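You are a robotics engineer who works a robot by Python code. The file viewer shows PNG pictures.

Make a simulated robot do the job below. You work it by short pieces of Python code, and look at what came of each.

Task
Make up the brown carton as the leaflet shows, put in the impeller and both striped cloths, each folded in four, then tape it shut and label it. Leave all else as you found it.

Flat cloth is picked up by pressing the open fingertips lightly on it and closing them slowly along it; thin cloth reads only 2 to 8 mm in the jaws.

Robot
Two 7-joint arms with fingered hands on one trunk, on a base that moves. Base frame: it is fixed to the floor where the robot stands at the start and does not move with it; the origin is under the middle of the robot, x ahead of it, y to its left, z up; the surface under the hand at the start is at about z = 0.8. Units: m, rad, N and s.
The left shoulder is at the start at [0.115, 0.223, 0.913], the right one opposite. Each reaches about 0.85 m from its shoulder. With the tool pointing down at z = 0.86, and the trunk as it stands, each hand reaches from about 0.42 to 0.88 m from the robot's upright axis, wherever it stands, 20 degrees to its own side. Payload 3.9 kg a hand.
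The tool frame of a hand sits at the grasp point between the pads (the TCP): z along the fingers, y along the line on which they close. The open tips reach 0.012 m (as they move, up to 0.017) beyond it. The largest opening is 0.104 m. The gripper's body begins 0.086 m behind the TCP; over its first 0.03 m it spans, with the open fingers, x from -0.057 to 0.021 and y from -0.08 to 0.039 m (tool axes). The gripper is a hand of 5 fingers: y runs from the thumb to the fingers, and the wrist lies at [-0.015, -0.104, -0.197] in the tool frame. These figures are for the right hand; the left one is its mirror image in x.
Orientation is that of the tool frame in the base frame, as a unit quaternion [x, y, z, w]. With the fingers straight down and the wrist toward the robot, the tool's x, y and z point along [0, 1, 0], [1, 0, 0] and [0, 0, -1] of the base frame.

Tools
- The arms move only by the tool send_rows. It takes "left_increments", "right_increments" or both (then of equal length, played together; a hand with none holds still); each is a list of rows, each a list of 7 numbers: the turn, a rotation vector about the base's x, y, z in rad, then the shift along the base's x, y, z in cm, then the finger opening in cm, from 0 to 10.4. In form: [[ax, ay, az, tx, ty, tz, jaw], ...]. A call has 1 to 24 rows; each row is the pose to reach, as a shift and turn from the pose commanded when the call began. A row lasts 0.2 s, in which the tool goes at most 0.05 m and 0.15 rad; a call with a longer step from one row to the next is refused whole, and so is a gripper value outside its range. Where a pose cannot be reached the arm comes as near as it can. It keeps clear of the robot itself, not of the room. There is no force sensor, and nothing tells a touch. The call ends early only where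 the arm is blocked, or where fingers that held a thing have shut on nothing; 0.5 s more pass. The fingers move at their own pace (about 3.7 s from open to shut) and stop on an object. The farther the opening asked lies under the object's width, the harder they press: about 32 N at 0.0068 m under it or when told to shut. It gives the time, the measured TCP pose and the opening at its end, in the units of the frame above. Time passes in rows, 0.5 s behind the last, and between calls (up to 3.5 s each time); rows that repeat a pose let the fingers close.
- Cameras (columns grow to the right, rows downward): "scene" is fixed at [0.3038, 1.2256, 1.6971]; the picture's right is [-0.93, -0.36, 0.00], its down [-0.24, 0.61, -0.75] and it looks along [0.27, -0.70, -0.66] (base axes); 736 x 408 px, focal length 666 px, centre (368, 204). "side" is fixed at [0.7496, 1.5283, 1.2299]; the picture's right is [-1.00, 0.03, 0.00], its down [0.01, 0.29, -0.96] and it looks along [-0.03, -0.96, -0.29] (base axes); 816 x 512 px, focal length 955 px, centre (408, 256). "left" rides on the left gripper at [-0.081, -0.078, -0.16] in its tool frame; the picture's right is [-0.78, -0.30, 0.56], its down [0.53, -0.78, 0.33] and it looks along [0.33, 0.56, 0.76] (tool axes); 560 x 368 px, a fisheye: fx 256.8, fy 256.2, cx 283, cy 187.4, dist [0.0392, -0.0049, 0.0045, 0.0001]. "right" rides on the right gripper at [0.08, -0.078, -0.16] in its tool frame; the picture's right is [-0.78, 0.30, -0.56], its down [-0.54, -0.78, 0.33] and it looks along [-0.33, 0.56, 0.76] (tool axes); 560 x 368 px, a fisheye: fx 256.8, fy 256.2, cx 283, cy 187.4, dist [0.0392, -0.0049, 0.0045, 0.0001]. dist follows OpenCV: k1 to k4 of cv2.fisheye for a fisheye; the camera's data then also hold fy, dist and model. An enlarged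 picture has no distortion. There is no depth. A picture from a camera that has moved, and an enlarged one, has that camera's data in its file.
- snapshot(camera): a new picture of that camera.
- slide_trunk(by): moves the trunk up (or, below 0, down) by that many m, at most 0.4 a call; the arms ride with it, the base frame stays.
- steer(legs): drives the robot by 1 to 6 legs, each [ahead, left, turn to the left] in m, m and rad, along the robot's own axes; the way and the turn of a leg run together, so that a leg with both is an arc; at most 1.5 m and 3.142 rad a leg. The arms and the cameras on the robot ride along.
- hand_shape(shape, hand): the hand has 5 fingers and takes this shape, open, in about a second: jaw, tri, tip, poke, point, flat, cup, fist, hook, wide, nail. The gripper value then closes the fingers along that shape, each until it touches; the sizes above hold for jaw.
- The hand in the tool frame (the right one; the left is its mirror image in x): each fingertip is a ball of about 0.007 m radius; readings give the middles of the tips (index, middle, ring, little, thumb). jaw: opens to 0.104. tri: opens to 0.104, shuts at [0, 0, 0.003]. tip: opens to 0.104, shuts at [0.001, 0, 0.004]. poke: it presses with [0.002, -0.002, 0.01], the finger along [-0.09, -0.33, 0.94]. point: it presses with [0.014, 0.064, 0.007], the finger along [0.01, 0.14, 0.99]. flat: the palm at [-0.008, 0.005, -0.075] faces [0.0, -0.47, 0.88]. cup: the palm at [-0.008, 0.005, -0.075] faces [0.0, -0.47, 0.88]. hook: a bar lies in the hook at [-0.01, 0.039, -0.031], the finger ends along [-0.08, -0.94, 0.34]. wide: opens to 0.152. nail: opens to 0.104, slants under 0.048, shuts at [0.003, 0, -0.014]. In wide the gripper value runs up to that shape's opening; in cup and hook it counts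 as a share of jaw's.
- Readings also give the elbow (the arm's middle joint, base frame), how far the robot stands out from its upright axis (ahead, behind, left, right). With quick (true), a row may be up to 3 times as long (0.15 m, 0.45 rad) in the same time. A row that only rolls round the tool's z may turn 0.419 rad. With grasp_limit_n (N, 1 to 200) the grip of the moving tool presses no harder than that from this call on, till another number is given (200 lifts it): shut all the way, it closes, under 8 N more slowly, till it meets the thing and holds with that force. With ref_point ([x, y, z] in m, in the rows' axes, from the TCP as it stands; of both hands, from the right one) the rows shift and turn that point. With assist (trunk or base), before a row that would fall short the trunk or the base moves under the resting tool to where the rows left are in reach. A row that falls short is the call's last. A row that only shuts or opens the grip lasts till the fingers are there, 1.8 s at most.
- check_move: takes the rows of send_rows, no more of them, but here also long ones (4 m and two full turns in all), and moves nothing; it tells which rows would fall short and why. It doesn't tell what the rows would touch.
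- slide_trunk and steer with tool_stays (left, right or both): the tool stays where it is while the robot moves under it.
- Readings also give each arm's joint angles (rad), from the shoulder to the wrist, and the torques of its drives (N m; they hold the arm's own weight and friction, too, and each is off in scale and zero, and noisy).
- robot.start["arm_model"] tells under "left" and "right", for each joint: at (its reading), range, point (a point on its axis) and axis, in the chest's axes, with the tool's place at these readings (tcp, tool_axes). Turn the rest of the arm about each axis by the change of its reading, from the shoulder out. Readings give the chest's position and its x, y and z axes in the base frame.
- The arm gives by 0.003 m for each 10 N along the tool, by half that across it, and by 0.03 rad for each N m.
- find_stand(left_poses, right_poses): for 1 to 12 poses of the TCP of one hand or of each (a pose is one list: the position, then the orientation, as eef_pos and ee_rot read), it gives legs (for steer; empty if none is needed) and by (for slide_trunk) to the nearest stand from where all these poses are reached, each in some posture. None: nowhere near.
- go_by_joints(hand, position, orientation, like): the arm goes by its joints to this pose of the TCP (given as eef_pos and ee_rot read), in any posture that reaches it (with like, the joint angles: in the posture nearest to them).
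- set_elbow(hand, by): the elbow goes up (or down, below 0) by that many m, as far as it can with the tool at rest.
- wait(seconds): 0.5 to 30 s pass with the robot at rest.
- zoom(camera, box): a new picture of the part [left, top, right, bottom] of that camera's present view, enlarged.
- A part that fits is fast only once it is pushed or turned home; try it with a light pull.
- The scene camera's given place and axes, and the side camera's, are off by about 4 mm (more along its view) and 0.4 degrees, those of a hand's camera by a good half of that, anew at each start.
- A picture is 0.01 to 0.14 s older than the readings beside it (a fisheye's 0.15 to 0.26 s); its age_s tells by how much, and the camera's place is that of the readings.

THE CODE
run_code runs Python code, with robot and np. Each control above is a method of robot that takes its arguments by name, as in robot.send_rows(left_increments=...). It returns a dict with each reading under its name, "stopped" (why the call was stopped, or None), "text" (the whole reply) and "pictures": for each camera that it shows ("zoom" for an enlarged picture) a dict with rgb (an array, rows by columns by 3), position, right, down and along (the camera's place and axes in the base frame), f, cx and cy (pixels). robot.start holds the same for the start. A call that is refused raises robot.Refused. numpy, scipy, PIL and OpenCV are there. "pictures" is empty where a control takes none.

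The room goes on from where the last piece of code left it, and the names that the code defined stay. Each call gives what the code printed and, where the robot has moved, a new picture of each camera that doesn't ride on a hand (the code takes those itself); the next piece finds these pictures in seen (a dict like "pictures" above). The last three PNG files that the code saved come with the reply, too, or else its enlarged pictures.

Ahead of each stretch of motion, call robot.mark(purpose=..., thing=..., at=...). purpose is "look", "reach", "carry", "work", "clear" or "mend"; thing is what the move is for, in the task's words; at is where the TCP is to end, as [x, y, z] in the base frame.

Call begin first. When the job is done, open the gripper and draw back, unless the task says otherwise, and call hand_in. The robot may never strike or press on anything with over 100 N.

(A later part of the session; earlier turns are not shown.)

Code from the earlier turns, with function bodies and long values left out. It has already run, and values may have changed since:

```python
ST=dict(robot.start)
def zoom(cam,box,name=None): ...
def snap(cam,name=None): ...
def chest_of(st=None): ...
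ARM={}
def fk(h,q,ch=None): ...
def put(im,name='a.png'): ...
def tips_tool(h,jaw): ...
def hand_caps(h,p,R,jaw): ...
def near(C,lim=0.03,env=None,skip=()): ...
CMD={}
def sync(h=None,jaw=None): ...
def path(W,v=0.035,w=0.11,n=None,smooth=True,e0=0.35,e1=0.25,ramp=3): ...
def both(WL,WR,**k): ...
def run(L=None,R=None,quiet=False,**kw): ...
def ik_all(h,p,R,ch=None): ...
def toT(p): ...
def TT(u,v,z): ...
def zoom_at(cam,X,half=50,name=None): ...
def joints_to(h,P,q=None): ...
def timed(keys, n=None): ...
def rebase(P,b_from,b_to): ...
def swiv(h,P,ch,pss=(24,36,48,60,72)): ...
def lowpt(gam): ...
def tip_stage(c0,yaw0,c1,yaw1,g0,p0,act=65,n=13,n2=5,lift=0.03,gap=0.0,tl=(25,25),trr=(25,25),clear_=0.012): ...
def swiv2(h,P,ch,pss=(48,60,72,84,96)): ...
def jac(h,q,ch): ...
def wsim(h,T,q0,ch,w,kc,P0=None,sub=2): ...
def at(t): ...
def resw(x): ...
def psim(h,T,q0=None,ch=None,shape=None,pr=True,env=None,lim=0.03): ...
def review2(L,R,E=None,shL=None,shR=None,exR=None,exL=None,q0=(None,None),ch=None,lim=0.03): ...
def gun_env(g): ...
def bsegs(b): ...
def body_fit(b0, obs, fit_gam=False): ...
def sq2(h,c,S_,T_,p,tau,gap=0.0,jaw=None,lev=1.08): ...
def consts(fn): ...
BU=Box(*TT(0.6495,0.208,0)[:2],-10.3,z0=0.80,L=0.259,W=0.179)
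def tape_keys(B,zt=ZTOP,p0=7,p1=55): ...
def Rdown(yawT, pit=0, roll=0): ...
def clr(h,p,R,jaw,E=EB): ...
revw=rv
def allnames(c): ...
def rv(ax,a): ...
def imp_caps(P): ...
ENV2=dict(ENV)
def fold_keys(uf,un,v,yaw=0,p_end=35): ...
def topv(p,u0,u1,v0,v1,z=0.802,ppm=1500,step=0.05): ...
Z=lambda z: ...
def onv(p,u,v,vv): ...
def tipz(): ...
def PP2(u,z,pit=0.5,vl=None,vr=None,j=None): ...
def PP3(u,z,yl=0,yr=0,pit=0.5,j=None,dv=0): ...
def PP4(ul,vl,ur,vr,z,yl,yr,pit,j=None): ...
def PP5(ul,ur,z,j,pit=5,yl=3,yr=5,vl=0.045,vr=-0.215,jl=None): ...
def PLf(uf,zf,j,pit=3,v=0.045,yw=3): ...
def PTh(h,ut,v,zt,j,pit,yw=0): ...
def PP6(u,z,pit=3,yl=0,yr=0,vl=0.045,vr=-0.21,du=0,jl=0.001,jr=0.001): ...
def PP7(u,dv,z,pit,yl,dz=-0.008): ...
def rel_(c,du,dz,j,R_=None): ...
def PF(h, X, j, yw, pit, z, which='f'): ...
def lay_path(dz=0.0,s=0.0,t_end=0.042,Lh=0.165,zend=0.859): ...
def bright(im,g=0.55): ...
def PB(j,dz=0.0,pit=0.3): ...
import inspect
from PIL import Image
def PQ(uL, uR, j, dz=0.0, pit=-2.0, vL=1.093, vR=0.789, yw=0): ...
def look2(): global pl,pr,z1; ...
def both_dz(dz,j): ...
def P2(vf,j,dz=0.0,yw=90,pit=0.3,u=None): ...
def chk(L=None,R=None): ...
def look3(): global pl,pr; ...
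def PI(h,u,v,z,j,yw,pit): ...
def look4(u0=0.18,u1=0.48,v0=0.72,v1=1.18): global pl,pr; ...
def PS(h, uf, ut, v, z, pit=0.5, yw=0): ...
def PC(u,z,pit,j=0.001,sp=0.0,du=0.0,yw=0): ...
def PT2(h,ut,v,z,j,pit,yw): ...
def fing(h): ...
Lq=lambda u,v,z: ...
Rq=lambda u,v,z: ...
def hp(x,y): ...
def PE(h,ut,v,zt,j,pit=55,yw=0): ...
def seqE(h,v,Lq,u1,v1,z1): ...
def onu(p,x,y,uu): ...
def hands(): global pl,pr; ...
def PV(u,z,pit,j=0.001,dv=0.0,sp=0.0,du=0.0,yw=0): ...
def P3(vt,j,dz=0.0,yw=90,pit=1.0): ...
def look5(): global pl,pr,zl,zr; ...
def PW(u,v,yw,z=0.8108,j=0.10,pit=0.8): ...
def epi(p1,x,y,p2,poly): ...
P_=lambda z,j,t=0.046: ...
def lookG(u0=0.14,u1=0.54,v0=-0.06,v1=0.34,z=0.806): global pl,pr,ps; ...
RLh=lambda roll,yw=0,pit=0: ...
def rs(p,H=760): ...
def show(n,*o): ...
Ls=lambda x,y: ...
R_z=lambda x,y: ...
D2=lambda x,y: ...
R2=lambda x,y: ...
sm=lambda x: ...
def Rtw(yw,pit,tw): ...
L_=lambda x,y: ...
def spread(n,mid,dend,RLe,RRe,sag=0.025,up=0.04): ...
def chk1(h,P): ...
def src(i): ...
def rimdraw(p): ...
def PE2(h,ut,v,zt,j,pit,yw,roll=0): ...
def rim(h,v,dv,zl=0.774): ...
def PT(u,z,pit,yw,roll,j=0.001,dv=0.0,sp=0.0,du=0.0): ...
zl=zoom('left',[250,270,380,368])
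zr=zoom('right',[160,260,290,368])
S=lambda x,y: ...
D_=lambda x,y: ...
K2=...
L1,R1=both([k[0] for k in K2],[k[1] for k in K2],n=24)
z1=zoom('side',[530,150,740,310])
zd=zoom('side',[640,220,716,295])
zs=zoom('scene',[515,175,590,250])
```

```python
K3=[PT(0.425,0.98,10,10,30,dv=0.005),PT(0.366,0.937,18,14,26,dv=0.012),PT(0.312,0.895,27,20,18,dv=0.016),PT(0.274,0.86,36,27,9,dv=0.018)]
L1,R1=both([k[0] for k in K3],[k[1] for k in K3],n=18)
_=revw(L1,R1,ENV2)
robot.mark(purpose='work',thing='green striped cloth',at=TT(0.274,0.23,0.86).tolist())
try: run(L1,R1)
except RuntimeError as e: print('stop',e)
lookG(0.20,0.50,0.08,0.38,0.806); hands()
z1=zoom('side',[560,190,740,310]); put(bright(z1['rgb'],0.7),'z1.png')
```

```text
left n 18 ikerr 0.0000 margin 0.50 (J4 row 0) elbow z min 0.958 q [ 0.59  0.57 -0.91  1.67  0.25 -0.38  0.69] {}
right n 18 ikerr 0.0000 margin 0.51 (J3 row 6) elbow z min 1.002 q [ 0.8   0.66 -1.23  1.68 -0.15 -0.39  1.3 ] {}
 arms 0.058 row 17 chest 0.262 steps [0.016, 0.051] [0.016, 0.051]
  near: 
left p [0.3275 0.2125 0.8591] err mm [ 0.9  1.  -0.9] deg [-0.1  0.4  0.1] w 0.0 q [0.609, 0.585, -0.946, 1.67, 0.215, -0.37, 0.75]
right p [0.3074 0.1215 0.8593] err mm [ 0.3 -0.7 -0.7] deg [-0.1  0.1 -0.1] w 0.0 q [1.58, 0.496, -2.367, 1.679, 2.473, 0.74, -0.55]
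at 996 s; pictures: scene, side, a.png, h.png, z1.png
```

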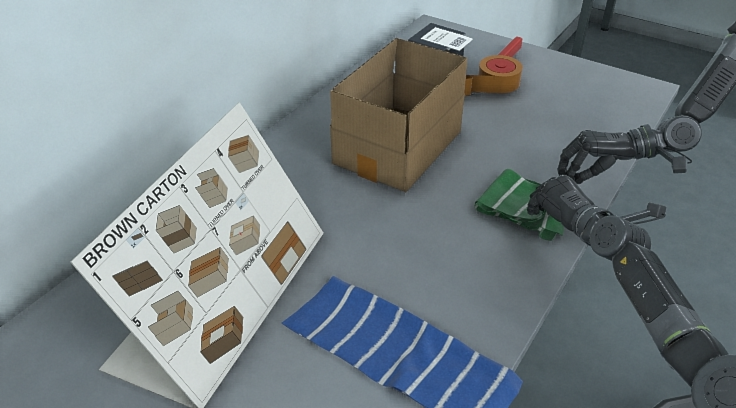

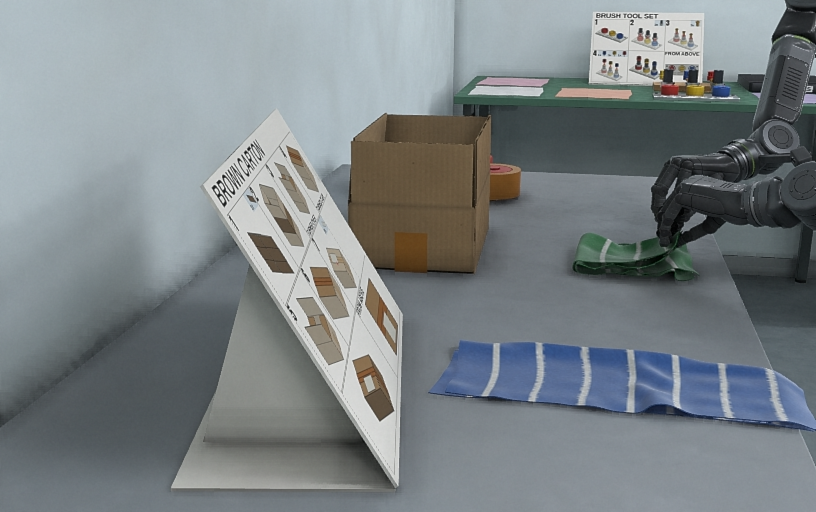

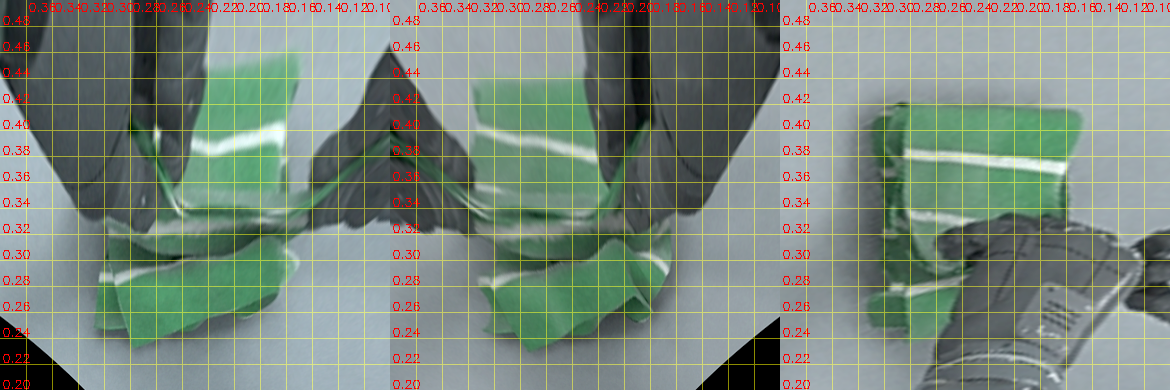

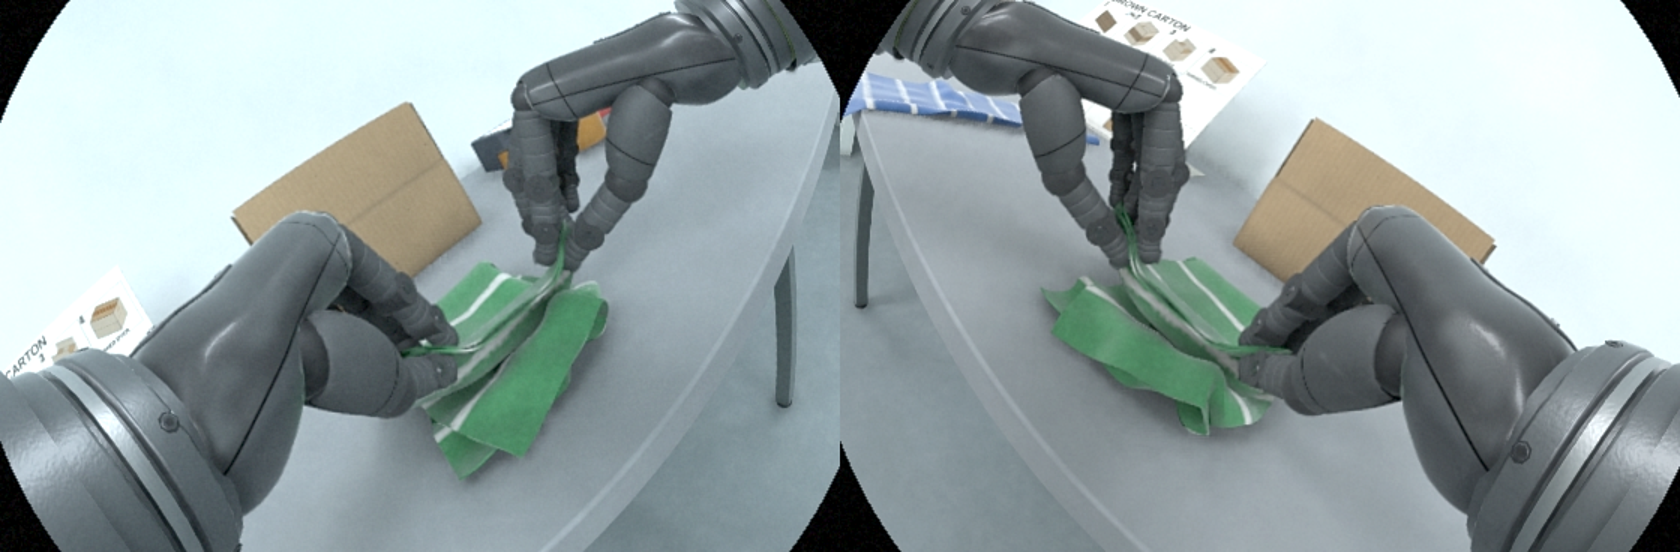

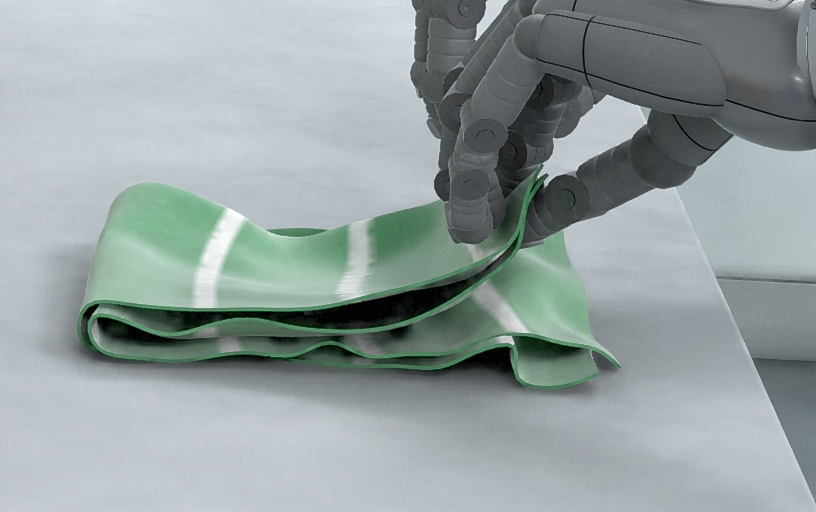

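```python
dv=0.019
keys=[(3,PT(0.26,0.846,42,33,3,dv=dv)),(6,PT(0.251,0.833,45,35,0,dv=dv)),(7,PT(0.251,0.833,45,35,0,dv=dv)),(9,PT(0.249,0.837,45,35,0,0.014,dv=dv)),(11,PT(0.228,0.84,45,35,0,0.022,dv=dv,sp=0.008)),(13,PT(0.212,0.858,42,33,0,0.03,dv=dv,sp=0.018))]
L1=timed([(0,CMD['left'])]+[(r,k[0]) for r,k in keys]); R1=timed([(0,CMD['right'])]+[(r,k[1]) for r,k in keys])
L1+=timed([(0,L1[-1]),(11,(TT(0.27,0.48,0.98),Rdown(-25,22),0.035))]); R1+=timed([(0,R1[-1]),(4,(TT(0.24,0.17,0.90),Rdown(28,30),0.045)),(11,(TT(0.38,0.21,0.91),Rdown(8,8),0.06))])
_=revw(L1,R1,ENV2); chk(L1,R1)
robot.mark(purpose='work',thing='green striped cloth',at=TT(0.251,0.231,0.833).tolist())
try:
    run(L1[:7],R1[:7])
    robot.mark(purpose='clear',thing='green striped cloth',at=TT(0.38,0.21,0.91).tolist())
    run(L1[7:],R1[7:])
except RuntimeError as e: print('stop',e)
lookG(0.20,0.50,0.08,0.38,0.81)
z1=zoom('side',[560,200,730,306]); put(bright(z1['rgb'],0.7),'z1.png')
```

```text
left n 24 ikerr 0.0000 margin 0.55 (J4 row 17) elbow z min 0.922 q [ 0.96  1.1  -0.99  1.86  1.   -0.65  0.37] {'table': (0.016, 7)}
right n 24 ikerr 0.0000 margin -1.37 (J5 row 23) elbow z min 1.104 q [ 1.72  0.13 -2.18  1.13  4.23  0.67 -1.82] {'table': (0.016, 7)}
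 arms 0.052 row 8 chest 0.197 steps [0.031, 0.06] [0.029, 0.098]
  near: table:L 0.016@7, table:R 0.016@7
right hand would fall short: row 18, 19, 20, 21, 22, 23, 24 (row 18: joint 3, 5 at its end (1 is at the shoulder); short by 0.013 m and 0.07 rad; another posture of the arm reaches the last pose; with assist the robot looks for a place from which the rows are in reach)
left fingertips at the last pose, as now bent (base frame): [[0.367, 0.403, 0.976], [0.377, 0.419, 0.976], [0.384, 0.434, 0.978], [0.39, 0.449, 0.991], [0.362, 0.417, 0.972]]
right fingertips at the last pose, as now bent (base frame): [[0.42, 0.129, 0.906], [0.418, 0.113, 0.906], [0.413, 0.096, 0.911], [0.414, 0.082, 0.922], [0
left p [0.3056 0.2184 0.832 ] err mm [ 1.3  1.  -1. ] deg [-0.1  0.2 -0.1] w 0.0 q [0.375, 0.517, -0.785, 1.642, -0.047, -0.143, 0.665]
right p [0.2849 0.1281 0.8328] err mm [ 0.1  0.1 -0.2] deg [ 0.3  0.1 -0. ] w 0.0 q [1.312, 0.576, -2.178, 1.651, 2.194, 0.838, -0.703]
left p [0.3125 0.317  0.9098] err mm [-53.6 -94.5 -70.2] deg [-7.6 -8.2 -4.8] w 0.0312 q [0.571, 0.899, -0.86, 1.962, 0.351, -0.487, 0.684]
right p [0.2741 0.114  0.8997] err mm [-141.9  -10.2  -10.3] deg [  2.2 -21.7  19.2] w 0.0456 q [1.866, 0.4, -2.559, 1.932, 2.855, 0.88, -0.712]
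at 1001 s; pictures: scene, side, a.png, z1.png
```

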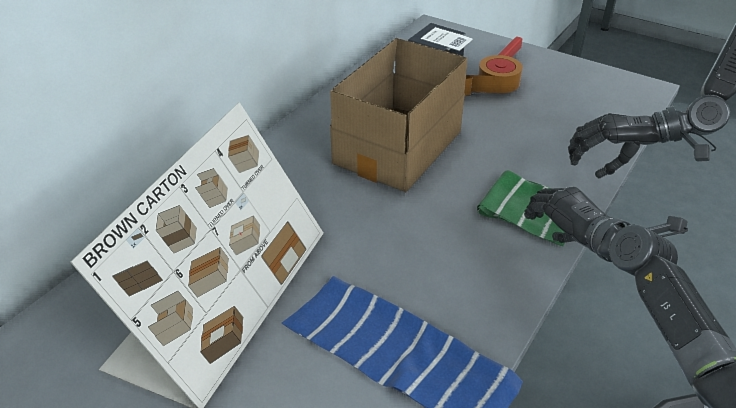

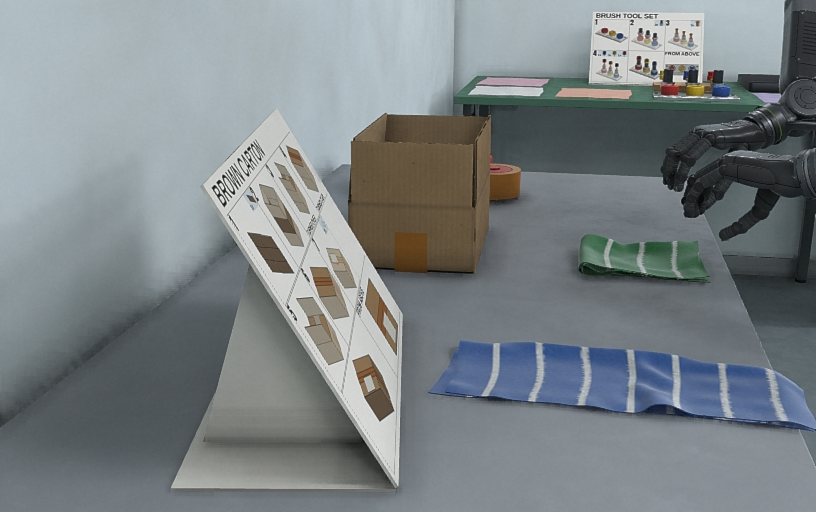

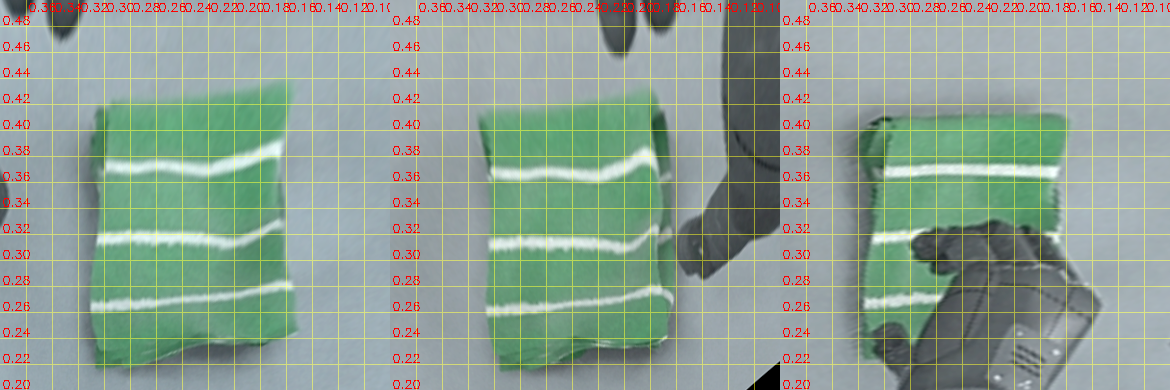

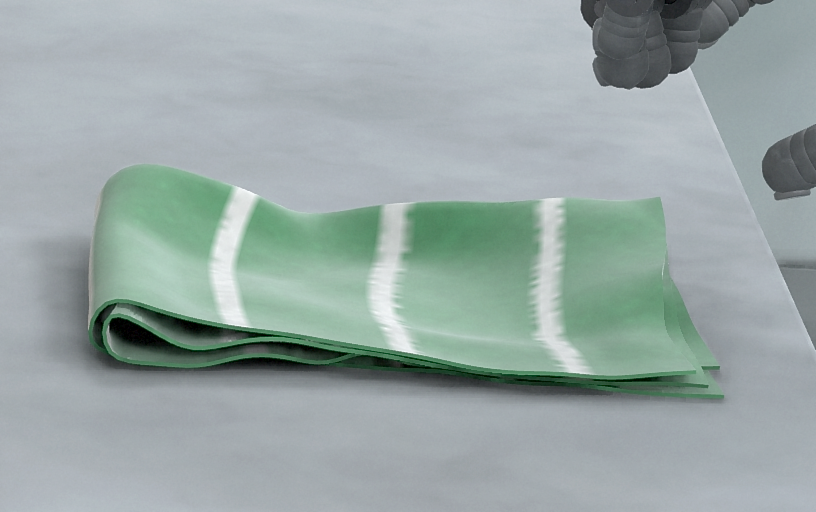

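```python
sync('left',0.033); sync('right',0.046)
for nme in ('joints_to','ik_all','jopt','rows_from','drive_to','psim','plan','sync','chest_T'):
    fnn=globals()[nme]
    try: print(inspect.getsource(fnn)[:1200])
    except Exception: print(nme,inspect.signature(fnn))
print(ST['right_joint angles'],ST['left_joint angles'])
```

```text
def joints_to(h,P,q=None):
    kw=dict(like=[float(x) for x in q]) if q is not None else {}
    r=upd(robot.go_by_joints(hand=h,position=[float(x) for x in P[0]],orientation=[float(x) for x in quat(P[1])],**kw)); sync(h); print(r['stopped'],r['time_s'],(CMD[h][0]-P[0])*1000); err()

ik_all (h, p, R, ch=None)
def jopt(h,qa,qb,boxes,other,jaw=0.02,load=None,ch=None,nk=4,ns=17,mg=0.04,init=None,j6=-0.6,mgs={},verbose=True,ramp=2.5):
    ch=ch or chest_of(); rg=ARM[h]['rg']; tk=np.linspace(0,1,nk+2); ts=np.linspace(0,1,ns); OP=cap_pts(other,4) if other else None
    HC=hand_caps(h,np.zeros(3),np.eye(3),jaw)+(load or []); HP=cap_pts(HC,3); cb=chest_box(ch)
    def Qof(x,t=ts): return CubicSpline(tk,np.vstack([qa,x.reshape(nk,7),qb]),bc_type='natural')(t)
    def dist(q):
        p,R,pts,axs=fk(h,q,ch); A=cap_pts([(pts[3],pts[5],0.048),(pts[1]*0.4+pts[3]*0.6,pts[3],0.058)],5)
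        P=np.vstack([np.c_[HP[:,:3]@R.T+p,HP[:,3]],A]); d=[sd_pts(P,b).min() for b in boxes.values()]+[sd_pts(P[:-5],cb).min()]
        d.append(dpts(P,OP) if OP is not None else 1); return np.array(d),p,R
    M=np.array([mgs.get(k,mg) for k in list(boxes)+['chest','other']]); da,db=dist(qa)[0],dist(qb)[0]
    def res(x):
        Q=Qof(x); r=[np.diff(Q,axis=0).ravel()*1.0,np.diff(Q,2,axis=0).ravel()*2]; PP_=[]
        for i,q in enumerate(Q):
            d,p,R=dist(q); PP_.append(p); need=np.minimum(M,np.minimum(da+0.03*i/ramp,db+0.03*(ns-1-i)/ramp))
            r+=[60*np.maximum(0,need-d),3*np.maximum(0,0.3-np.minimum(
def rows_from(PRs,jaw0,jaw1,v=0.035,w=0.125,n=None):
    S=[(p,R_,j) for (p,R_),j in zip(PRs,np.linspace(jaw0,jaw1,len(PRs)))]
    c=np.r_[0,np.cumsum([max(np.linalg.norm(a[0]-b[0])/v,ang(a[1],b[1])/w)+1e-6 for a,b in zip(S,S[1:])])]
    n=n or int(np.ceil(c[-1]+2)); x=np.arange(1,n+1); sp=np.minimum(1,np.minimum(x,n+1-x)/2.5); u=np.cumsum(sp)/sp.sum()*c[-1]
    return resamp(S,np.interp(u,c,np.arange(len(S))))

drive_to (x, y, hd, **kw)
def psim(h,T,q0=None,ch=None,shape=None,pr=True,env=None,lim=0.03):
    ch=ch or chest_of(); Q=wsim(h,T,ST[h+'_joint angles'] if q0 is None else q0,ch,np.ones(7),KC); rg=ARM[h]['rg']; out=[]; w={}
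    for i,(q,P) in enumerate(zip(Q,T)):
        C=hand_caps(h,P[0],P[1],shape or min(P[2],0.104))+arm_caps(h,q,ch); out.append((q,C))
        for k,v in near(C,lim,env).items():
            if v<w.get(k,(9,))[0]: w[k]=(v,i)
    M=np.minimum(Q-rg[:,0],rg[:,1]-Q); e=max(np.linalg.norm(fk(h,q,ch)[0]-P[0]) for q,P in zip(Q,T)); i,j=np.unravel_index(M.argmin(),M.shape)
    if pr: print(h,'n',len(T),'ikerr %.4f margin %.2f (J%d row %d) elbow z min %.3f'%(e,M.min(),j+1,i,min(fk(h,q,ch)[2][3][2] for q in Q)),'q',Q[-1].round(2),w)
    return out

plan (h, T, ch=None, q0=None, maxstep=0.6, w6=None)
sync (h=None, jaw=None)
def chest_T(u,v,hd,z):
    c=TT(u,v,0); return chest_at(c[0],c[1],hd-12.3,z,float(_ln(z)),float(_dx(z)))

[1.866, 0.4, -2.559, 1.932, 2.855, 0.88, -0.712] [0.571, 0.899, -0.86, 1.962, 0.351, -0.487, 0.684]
at 1001 s; pictures: none, as the robot has not moved
```

```python
ch=chest_of(); qa=np.array(ST['right_joint angles'])
Ppre=(TT(0.40,0.235,0.90),Rdown(0,3),0.046)
sol=ik_all('right',Ppre[0],Ppre[1]); print(type(sol),np.shape(sol) if not isinstance(sol,tuple) else [np.shape(s) for s in sol])
Q=np.array(sol if not isinstance(sol,tuple) else sol[0]); rg=ARM['right']['rg']
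Q=Q.reshape(-1,7); M=np.minimum(Q-rg[:,0],rg[:,1]-Q).min(1); okk=(M>0.25)&(Q[:,5]<0)
qb=Q[okk][np.argmin(np.linalg.norm(Q[okk]-np.array([1.4,0.1,-1.7,0.8,0.9,-1.0,1.1]),axis=1))]; print(qb.round(2))
for s in np.linspace(0,1,9):
    q=qa*(1-s)+qb*s; p,R_,pts,_a=fk('right',q,ch); C=hand_caps('right',p,R_,0.046)
    print(round(s,2),np.round(toT(p),3),'cam',np.round(toT(p+R_@np.array([0.08,-0.078,-0.16])),3),'low',round(min(min(c[0][2],c[1][2])-c[2] for c in C),3),near(C,0.08,ENV2))
```

```text
<class 'tuple'> [(43, 7), (43,), (43, 3), (43,)]
[ 1.43  0.   -1.62  0.77  0.91 -0.97  1.01]
0.0 [0.242 0.169 0.902] cam [0.075 0.172 1.001] low 0.876 {'table': 0.076}
0.12 [0.245 0.251 0.92 ] cam [0.086 0.203 1.023] low 0.893 {}
0.25 [0.241 0.307 0.931] cam [0.1   0.228 1.04 ] low 0.905 {}
0.38 [0.243 0.341 0.932] cam [0.119 0.251 1.053] low 0.908 {}
0.5 [0.259 0.355 0.928] cam [0.144 0.275 1.063] low 0.906 {}
0.62 [0.29  0.351 0.92 ] cam [0.175 0.298 1.069] low 0.902 {}
0.75 [0.33  0.329 0.913] cam [0.215 0.316 1.07 ] low 0.898 {}
0.88 [0.37  0.29  0.907] cam [0.262 0.323 1.066] low 0.894 {}
1.0 [0.4   0.235 0.9  ] cam [0.314 0.315 1.056] low 0.888 {}
at 1001 s; pictures: none, as the robot has not moved
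```

```python
robot.mark(purpose='clear',thing='green striped cloth',at=TT(0.29,0.58,1.04).tolist())
L1=path([CMD['left'],(TT(0.29,0.58,1.04),Rdown(-15,15),0.035)])
_=revw(L1,None,ENV2)
run(L1,None)
robot.mark(purpose='reach',thing='green striped cloth',at=TT(0.395,0.235,0.815).tolist())
joints_to('right',Ppre,qb); sync('right',0.046)
pr=snap('right'); ps=snap('scene')
put(np.hstack([bright(topv(p_,0.20,0.48,0.12,0.36,0.81,2000,0.02),0.75) for p_ in (pr,ps)]),'a.png')
zd=zoom('side',[560,215,660,290]); put(bright(zd['rgb'],0.7),'z1.png')
```

```text
left n 10 ikerr 0.0000 margin 0.56 (J4 row 1) elbow z min 1.025 q [ 1.13  1.15 -0.92  1.67  1.22 -0.91  0.22] {}
 arms 0.169 row 0 chest 0.229 steps [0.034, 0.057] None
  table [('L', 0.093, 0), ('R', 0.074, 0)]
  near: 
left p [0.4073 0.5045 1.0396] err mm [ 0.4 -0.4 -0.4] deg [ 0.2 -0.2  0.2] w 0.0336 q [1.107, 1.141, -0.89, 1.689, 1.201, -0.927, 0.234]
right p [0.2741 0.115  0.8998] err mm [0.  1.  0.1] deg [-0.1 -0.1  0.1] w 0.0456 q [1.866, 0.4, -2.559, 1.934, 2.855, 0.88, -0.714]
None 1007.2 [ 0.6196  0.3064 -0.7   ]
left p [0.4073 0.5045 1.04  ] err mm [ 0.4 -0.4  0. ] deg [ 0.2 -0.2  0.2] w 0.0336 q [1.14, 1.154, -0.93, 1.695, 1.208, -0.915, 0.246]
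right p [0.4415 0.1447 0.8993] err mm [0. 0. 0.] deg [0. 0. 0.] w 0.0456 q [1.412, 0.017, -1.557, 0.796, 0.855, -1.0, 1.0]
at 1007 s; pictures: scene, side, a.png, z1.png
```

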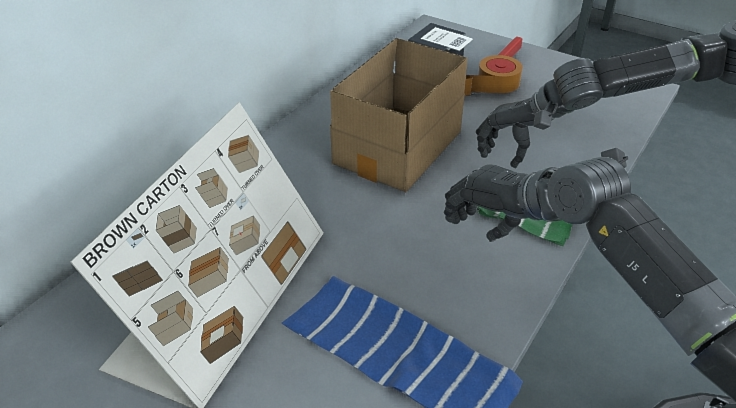

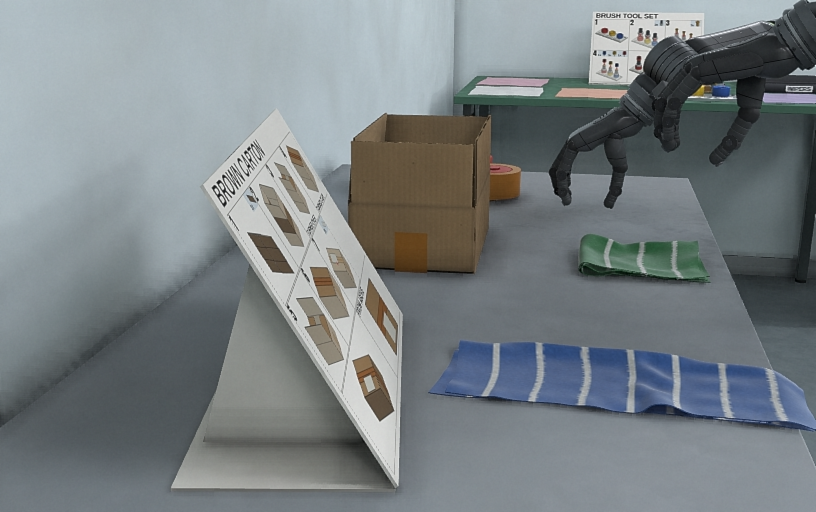

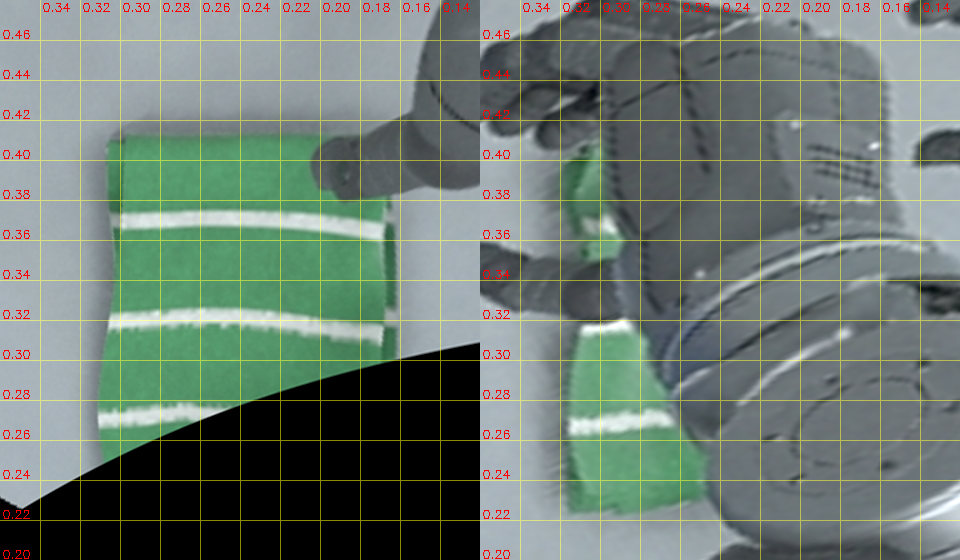

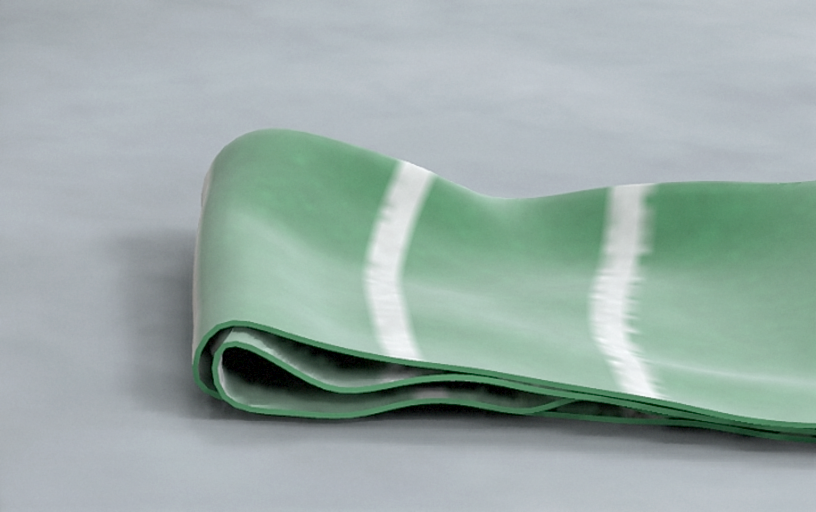

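```python
def PQ(h,uf,zf,ut,zt,v,yw=0):
    js=np.linspace(0.001,0.1,100)
    def vec(j):
        t=np.array(tips_tool(h,j)); return (t[0]+t[1])/2-t[4]
    j=float(np.interp(np.hypot(uf-ut,zf-zt),[np.hypot(*vec(j)[1:]) for j in js],js)); d=vec(j)
    pit=np.degrees(np.arctan2(zf-zt,uf-ut)-np.arctan2(-d[2],d[1]))
    R_=Rdown(yw,pit); return (TT(ut,v,zt)-R_@np.array(tips_tool(h,j)[4]),R_,j)
vp=0.238
P0=PQ('right',0.426,0.8085,0.362,0.8145,vp); print(toT(P0[0]),P0[2],[np.round(toT(P0[0]+P0[1]@np.array(t)),4).tolist() for t in tips_tool('right',P0[2])])
R1=path([CMD['right'],(P0[0]+Z(0.03),P0[1],P0[2])],n=5)+[(P0[0]+Z(dz),P0[1],P0[2]) for dz in (0.016,0.006,0.001,0.0)]
R2=[PQ('right',uf,zf,0.362,0.8145,vp) for uf,zf in zip(np.linspace(0.4215,0.394,7),np.linspace(0.8085,0.8095,7))]
print([round(x[2],4) for x in R2]); _=revw(None,R1+R2,ENV2); chk(None,R1+R2)
```

```text
[0.3946 0.238  0.8146] 0.04998967195500627 [[0.4258, 0.244, 0.8088], [0.4262, 0.227, 0.8082], [0.4275, 0.2105, 0.8122], [0.4283, 0.1955, 0.8275], [0.362, 0.238, 0.8145]]
[0.0454, 0.0408, 0.0362, 0.0315, 0.0269, 0.0223, 0.0176]
right n 16 ikerr 0.0018 margin 0.03 (J4 row 7) elbow z min 1.096 q [ 1.29 -0.16 -1.47  0.39  0.96 -0.92  0.73] {'table': (0.001, 8)}
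 arms 0.223 row 0 chest 0.358 steps None [0.017, 0.038]
  table [('L', 0.223, 0), ('R', 0.001, 8)]
  near: 
every row is in reach
right fingertips at the last pose, as now bent (base frame): [[0.45, 0.151, 0.809], [0.448, 0.134, 0.808], [0.445, 0.118, 0.812], [0.445, 0.102, 0.824], [0.39, 0.158, 0.817]]
at 1007 s; pictures: scene, side
```

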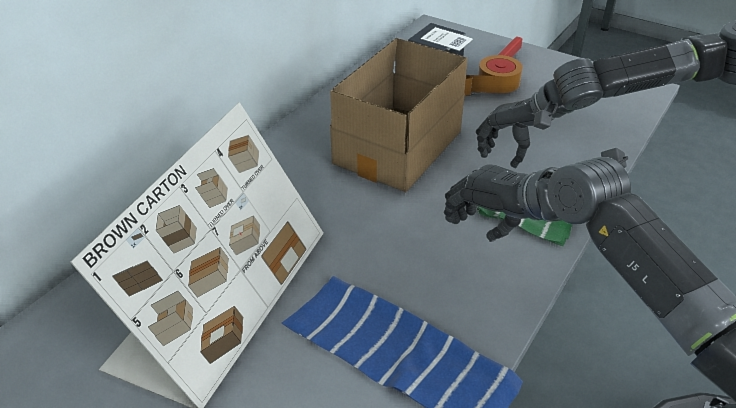

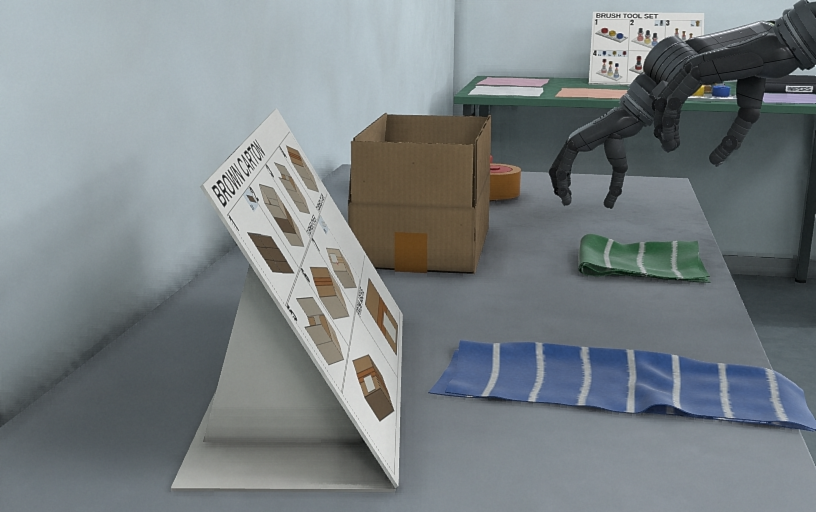

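```python
try:
    run(None,R1); tipz(); run(None,R2); tipz()
except RuntimeError as e: print('stop',e)
zd=zoom('side',[565,205,685,295]); put(bright(zd['rgb'],0.7),'z1.png')
zr=zoom('right',[190,170,370,340]); put(bright(zr['rgb'],0.7),'z2.png')
```

```text
left p [0.4071 0.5045 1.0397] err mm [ 0.2 -0.4 -0.3] deg [ 0.2 -0.2  0.2] w 0.0336 q [1.14, 1.15, -0.93, 1.691, 1.208, -0.915, 0.244]
right p [0.4377 0.1487 0.8173] err mm [1.4 0.2 2.7] deg [-0.1 -0.7  0.3] w 0.0488 q [1.292, -0.215, -1.478, 0.279, 0.969, -0.836, 0.688]
left z idx/mid/ring/thumb [1.0419 1.0425 1.045  1.0303] u [0.3129 0.3182 0.3209 0.2678] v [0.5681 0.5839 0.6001 0.587 ] w 0.0336
right z idx/mid/ring/thumb [0.8116 0.8114 0.8153 0.8158] u [0.4262 0.4277 0.429  0.3629] v [0.2451 0.228  0.2103 0.2384] w 0.0488
left p [0.4073 0.5046 1.0398] err mm [ 0.4 -0.3 -0.2] deg [ 0.2 -0.2  0.2] w 0.0336 q [1.14, 1.152, -0.93, 1.693, 1.208, -0.915, 0.246]
right p [0.4206 0.1522 0.816 ] err mm [-0.3  0.4  0.7] deg [ 0.  -0.6  0.3] w 0.0128 q [1.286, -0.122, -1.491, 0.482, 0.948, -0.935, 0.777]
left z idx/mid/ring/thumb [1.042  1.0426 1.0451 1.0304] u [0.3131 0.3184 0.3211 0.268 ] v [0.5682 0.5841 0.6002 0.5871] w 0.0336
right z idx/mid/ring/thumb [0.8105 0.8101 0.8151 0.8151] u [0.3902 0.3927 0.3884 0.3674] v [0.244  0.2274 0.2098 0.2388] w 0.0128
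at 1012 s; pictures: scene, side, z1.png, z2.png
```

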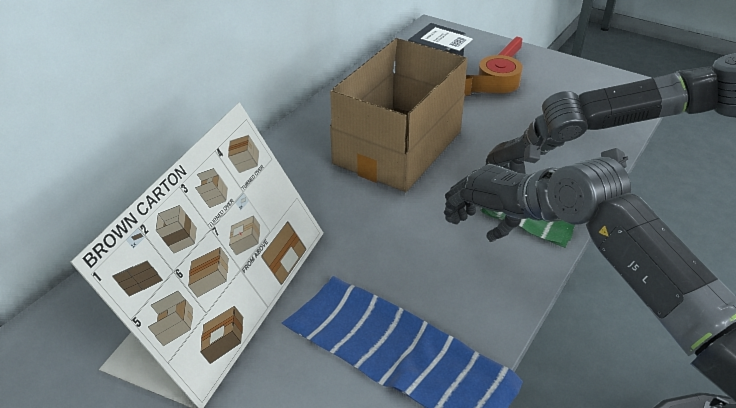

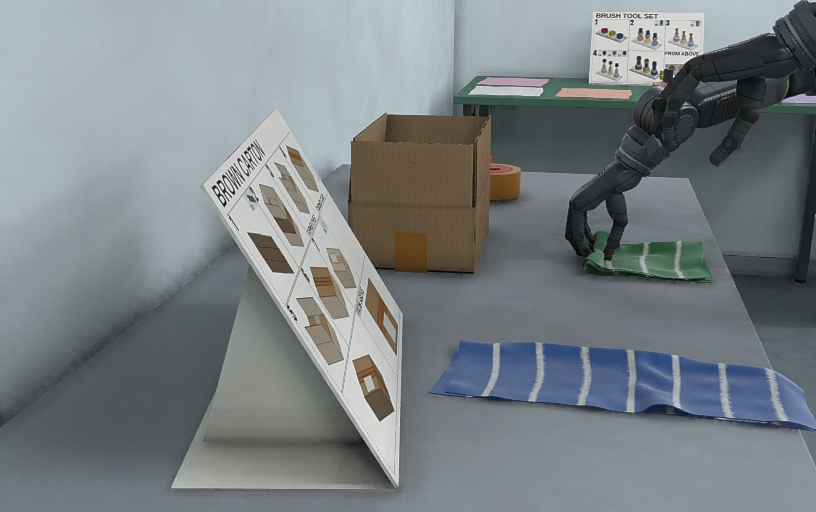

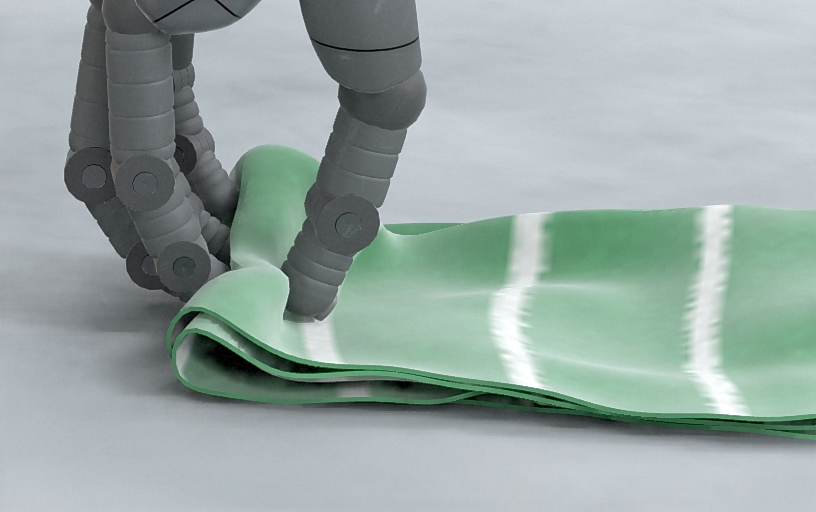

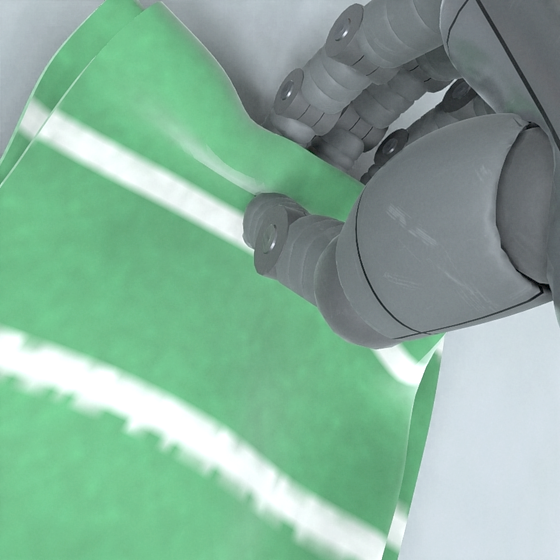

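```python
p0,R0,_=CMD['right']
R1=[(p0+Z(0.0005),R0,0.011),(p0+Z(0.001),R0,0.001),(p0+Z(0.001),R0,0.001)]+[(p0+Z(dz)+TT(-du,0,0),R0,0.001) for dz,du in ((0.005,0),(0.012,0.0),(0.022,0.001),(0.035,0.003),(0.05,0.006))]
robot.mark(purpose='carry',thing='green striped cloth',at=BU.P(0,0.05,0.86).tolist())
try: run(None,R1); tipz()
except RuntimeError as e: print('stop',e)
zd=zoom('side',[565,180,715,295]); put(bright(zd['rgb'],0.7),'z1.png')
zr=zoom('right',[170,160,370,360]); put(bright(zr['rgb'],0.7),'z2.png')
```

```text
left p [0.4073 0.5046 1.0397] err mm [ 0.4 -0.3 -0.3] deg [ 0.2 -0.2  0.2] w 0.0336 q [1.138, 1.152, -0.93, 1.693, 1.208, -0.915, 0.246]
right p [0.4141 0.1532 0.8662] err mm [-0.9  0.1  0.9] deg [-0.1 -0.4  0.3] w 0.008 q [1.351, -0.019, -1.468, 0.721, 0.929, -1.077, 0.866]
left z idx/mid/ring/thumb [1.0419 1.0425 1.045  1.0303] u [0.3131 0.3184 0.3211 0.268 ] v [0.5682 0.5841 0.6002 0.5871] w 0.0336
right z idx/mid/ring/thumb [0.8622 0.8623 0.8648 0.8664] u [0.3814 0.3814 0.3787 0.3663] v [0.2435 0.2275 0.2092 0.2394] w 0.008
at 1015 s; pictures: scene, side, z1.png, z2.png
```

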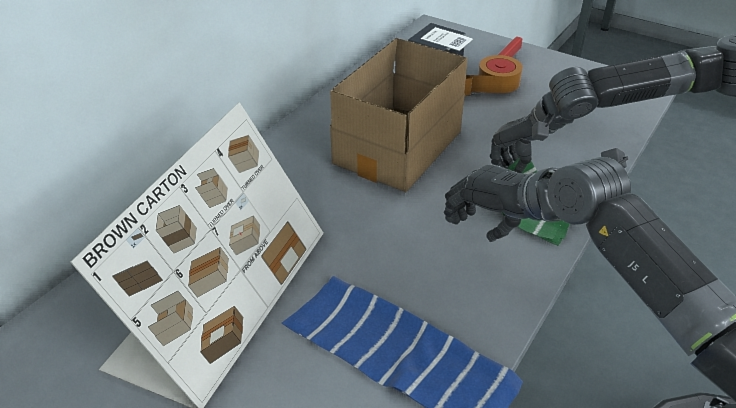

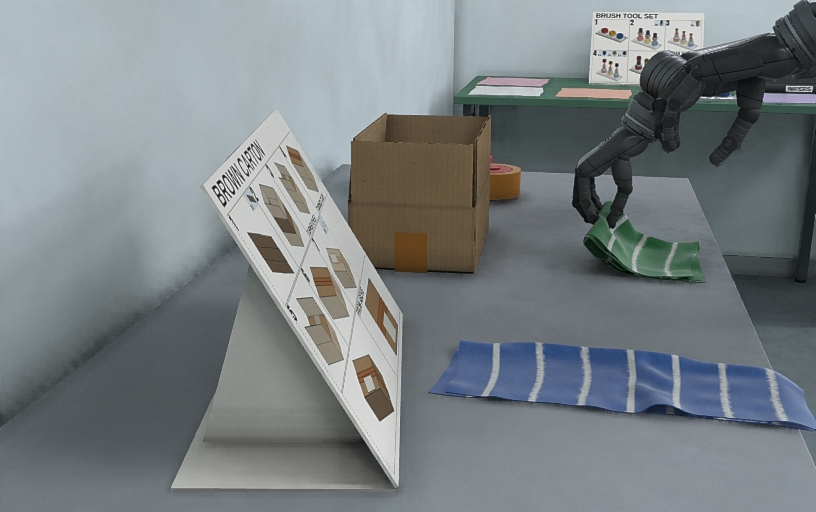

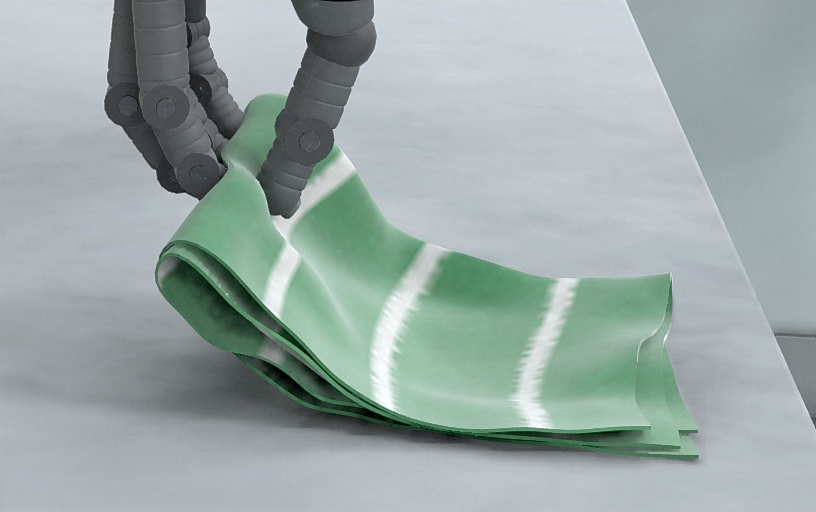

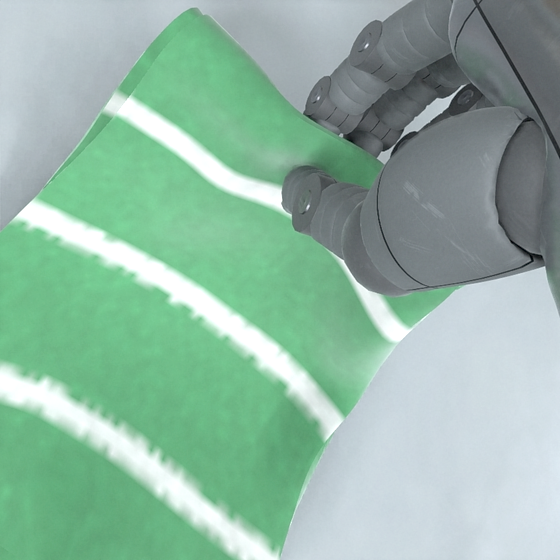

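```python
b=ST['robot x, y, heading']; bT=toT([b[0],b[1],0]); print(bT,np.degrees(b[2]))
Ry_=Rdown(92,1); jh=0.001
dB=TT(0.10-bT[0],0.24-bT[1],0)
pc=BU.P(-0.002,-0.05,1.21)-dB
WR=[CMD['right'],(TT(0.35,0.237,0.93),Rdown(2,-6),jh),(TT(0.31,0.23,1.01),Rdown(10,-2),jh),(TT(0.285,0.19,1.11),Rdown(50,1),jh),(pc,Ry_,jh)]
R1=path(WR,v=0.022,w=0.09); L1=path([CMD['left'],(TT(0.58,0.46,1.10)-dB,Rdown(-35,12),0.035)],n=len(R1)); print(len(R1))
_=revw(L1,R1,ENV2); chk(L1,R1)
```

```text
[-0.2803  0.2282  0.    ] -11.917522138721123
26
left n 26 ikerr 0.0000 margin 0.52 (J4 row 25) elbow z min 1.136 q [ 1.24  1.09 -0.86  1.99  1.39 -1.16  0.23] {}
right n 26 ikerr 0.0000 margin 0.27 (J6 row 25) elbow z min 1.118 q [ 1.75  0.29 -1.01  0.84  1.85 -1.74 -0.88] {}
 arms 0.198 row 8 chest 0.241 steps [0.007, 0.015] [0.022, 0.09]
  near: 
every row is in reach
left fingertips at the last pose, as now bent (base frame): [[0.307, 0.377, 1.1], [0.32, 0.388, 1.1], [0.332, 0.4, 1.103], [0.341, 0.411, 1.116], [0.279, 0.417, 1.09]]
right fingertips at the last pose, as now bent (base frame): [[0.292, 0.1, 1.199], [0.308, 0.096, 1.199], [0.324, 0.088, 1.201], [0.339, 0.086, 1.214], [0.293, 0.084, 1.201]]
at 1015 s; pictures: scene, side
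```

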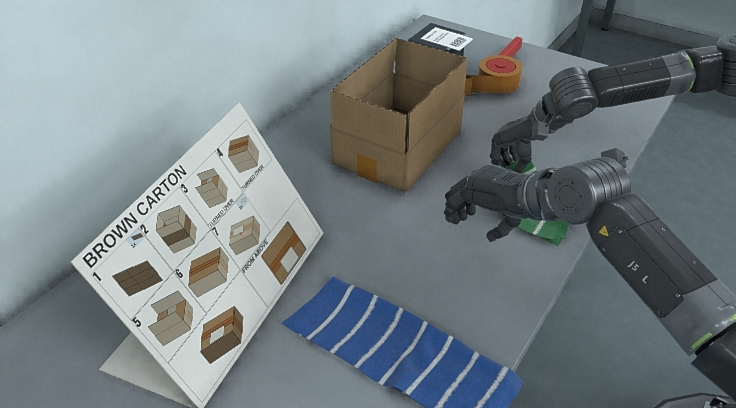

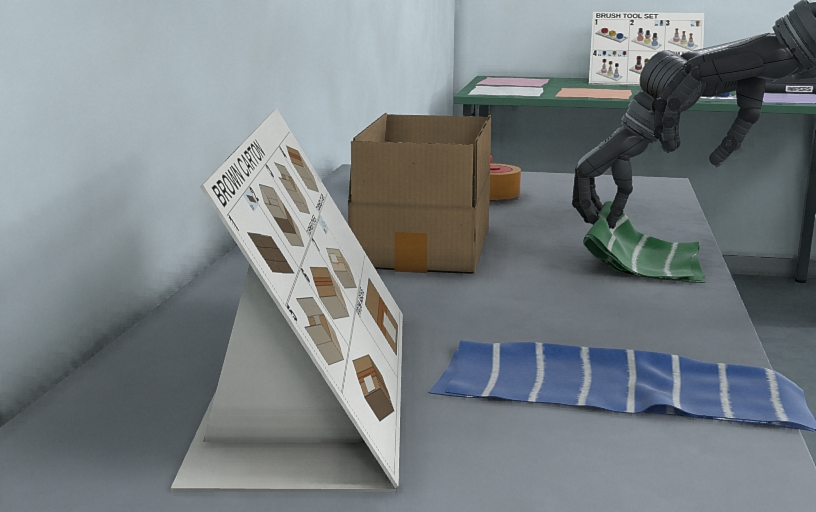

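```python
try: run(L1,R1)
except RuntimeError as e: print('stop',e)
hands()
X=CMD['right'][0]-Z(0.09)
zl=zoom_at('left',X,75); zs=zoom_at('scene',X,60); zd=zoom_at('side',X,90)
Image.fromarray(np.hstack([rs(zl,640),rs(zs,640)[:,280:880],rs(zd,640)[:,260:760]])).save('z1.png')
```

```text
left p [0.2907 0.3953 1.0998] err mm [ 0.1 -0.1 -0.2] deg [-0.1 -0.3  0.3] w 0.0336 q [1.25, 1.105, -0.876, 2.009, 1.384, -1.141, 0.244]
right p [0.2935 0.0859 1.2112] err mm [-0.5  0.4  1.2] deg [ 0.3  0.2 -0. ] w 0.008 q [1.756, 0.302, -1.016, 0.859, 1.862, -1.737, -0.869]
at 1022 s; pictures: scene, side, h.png, z1.png
```

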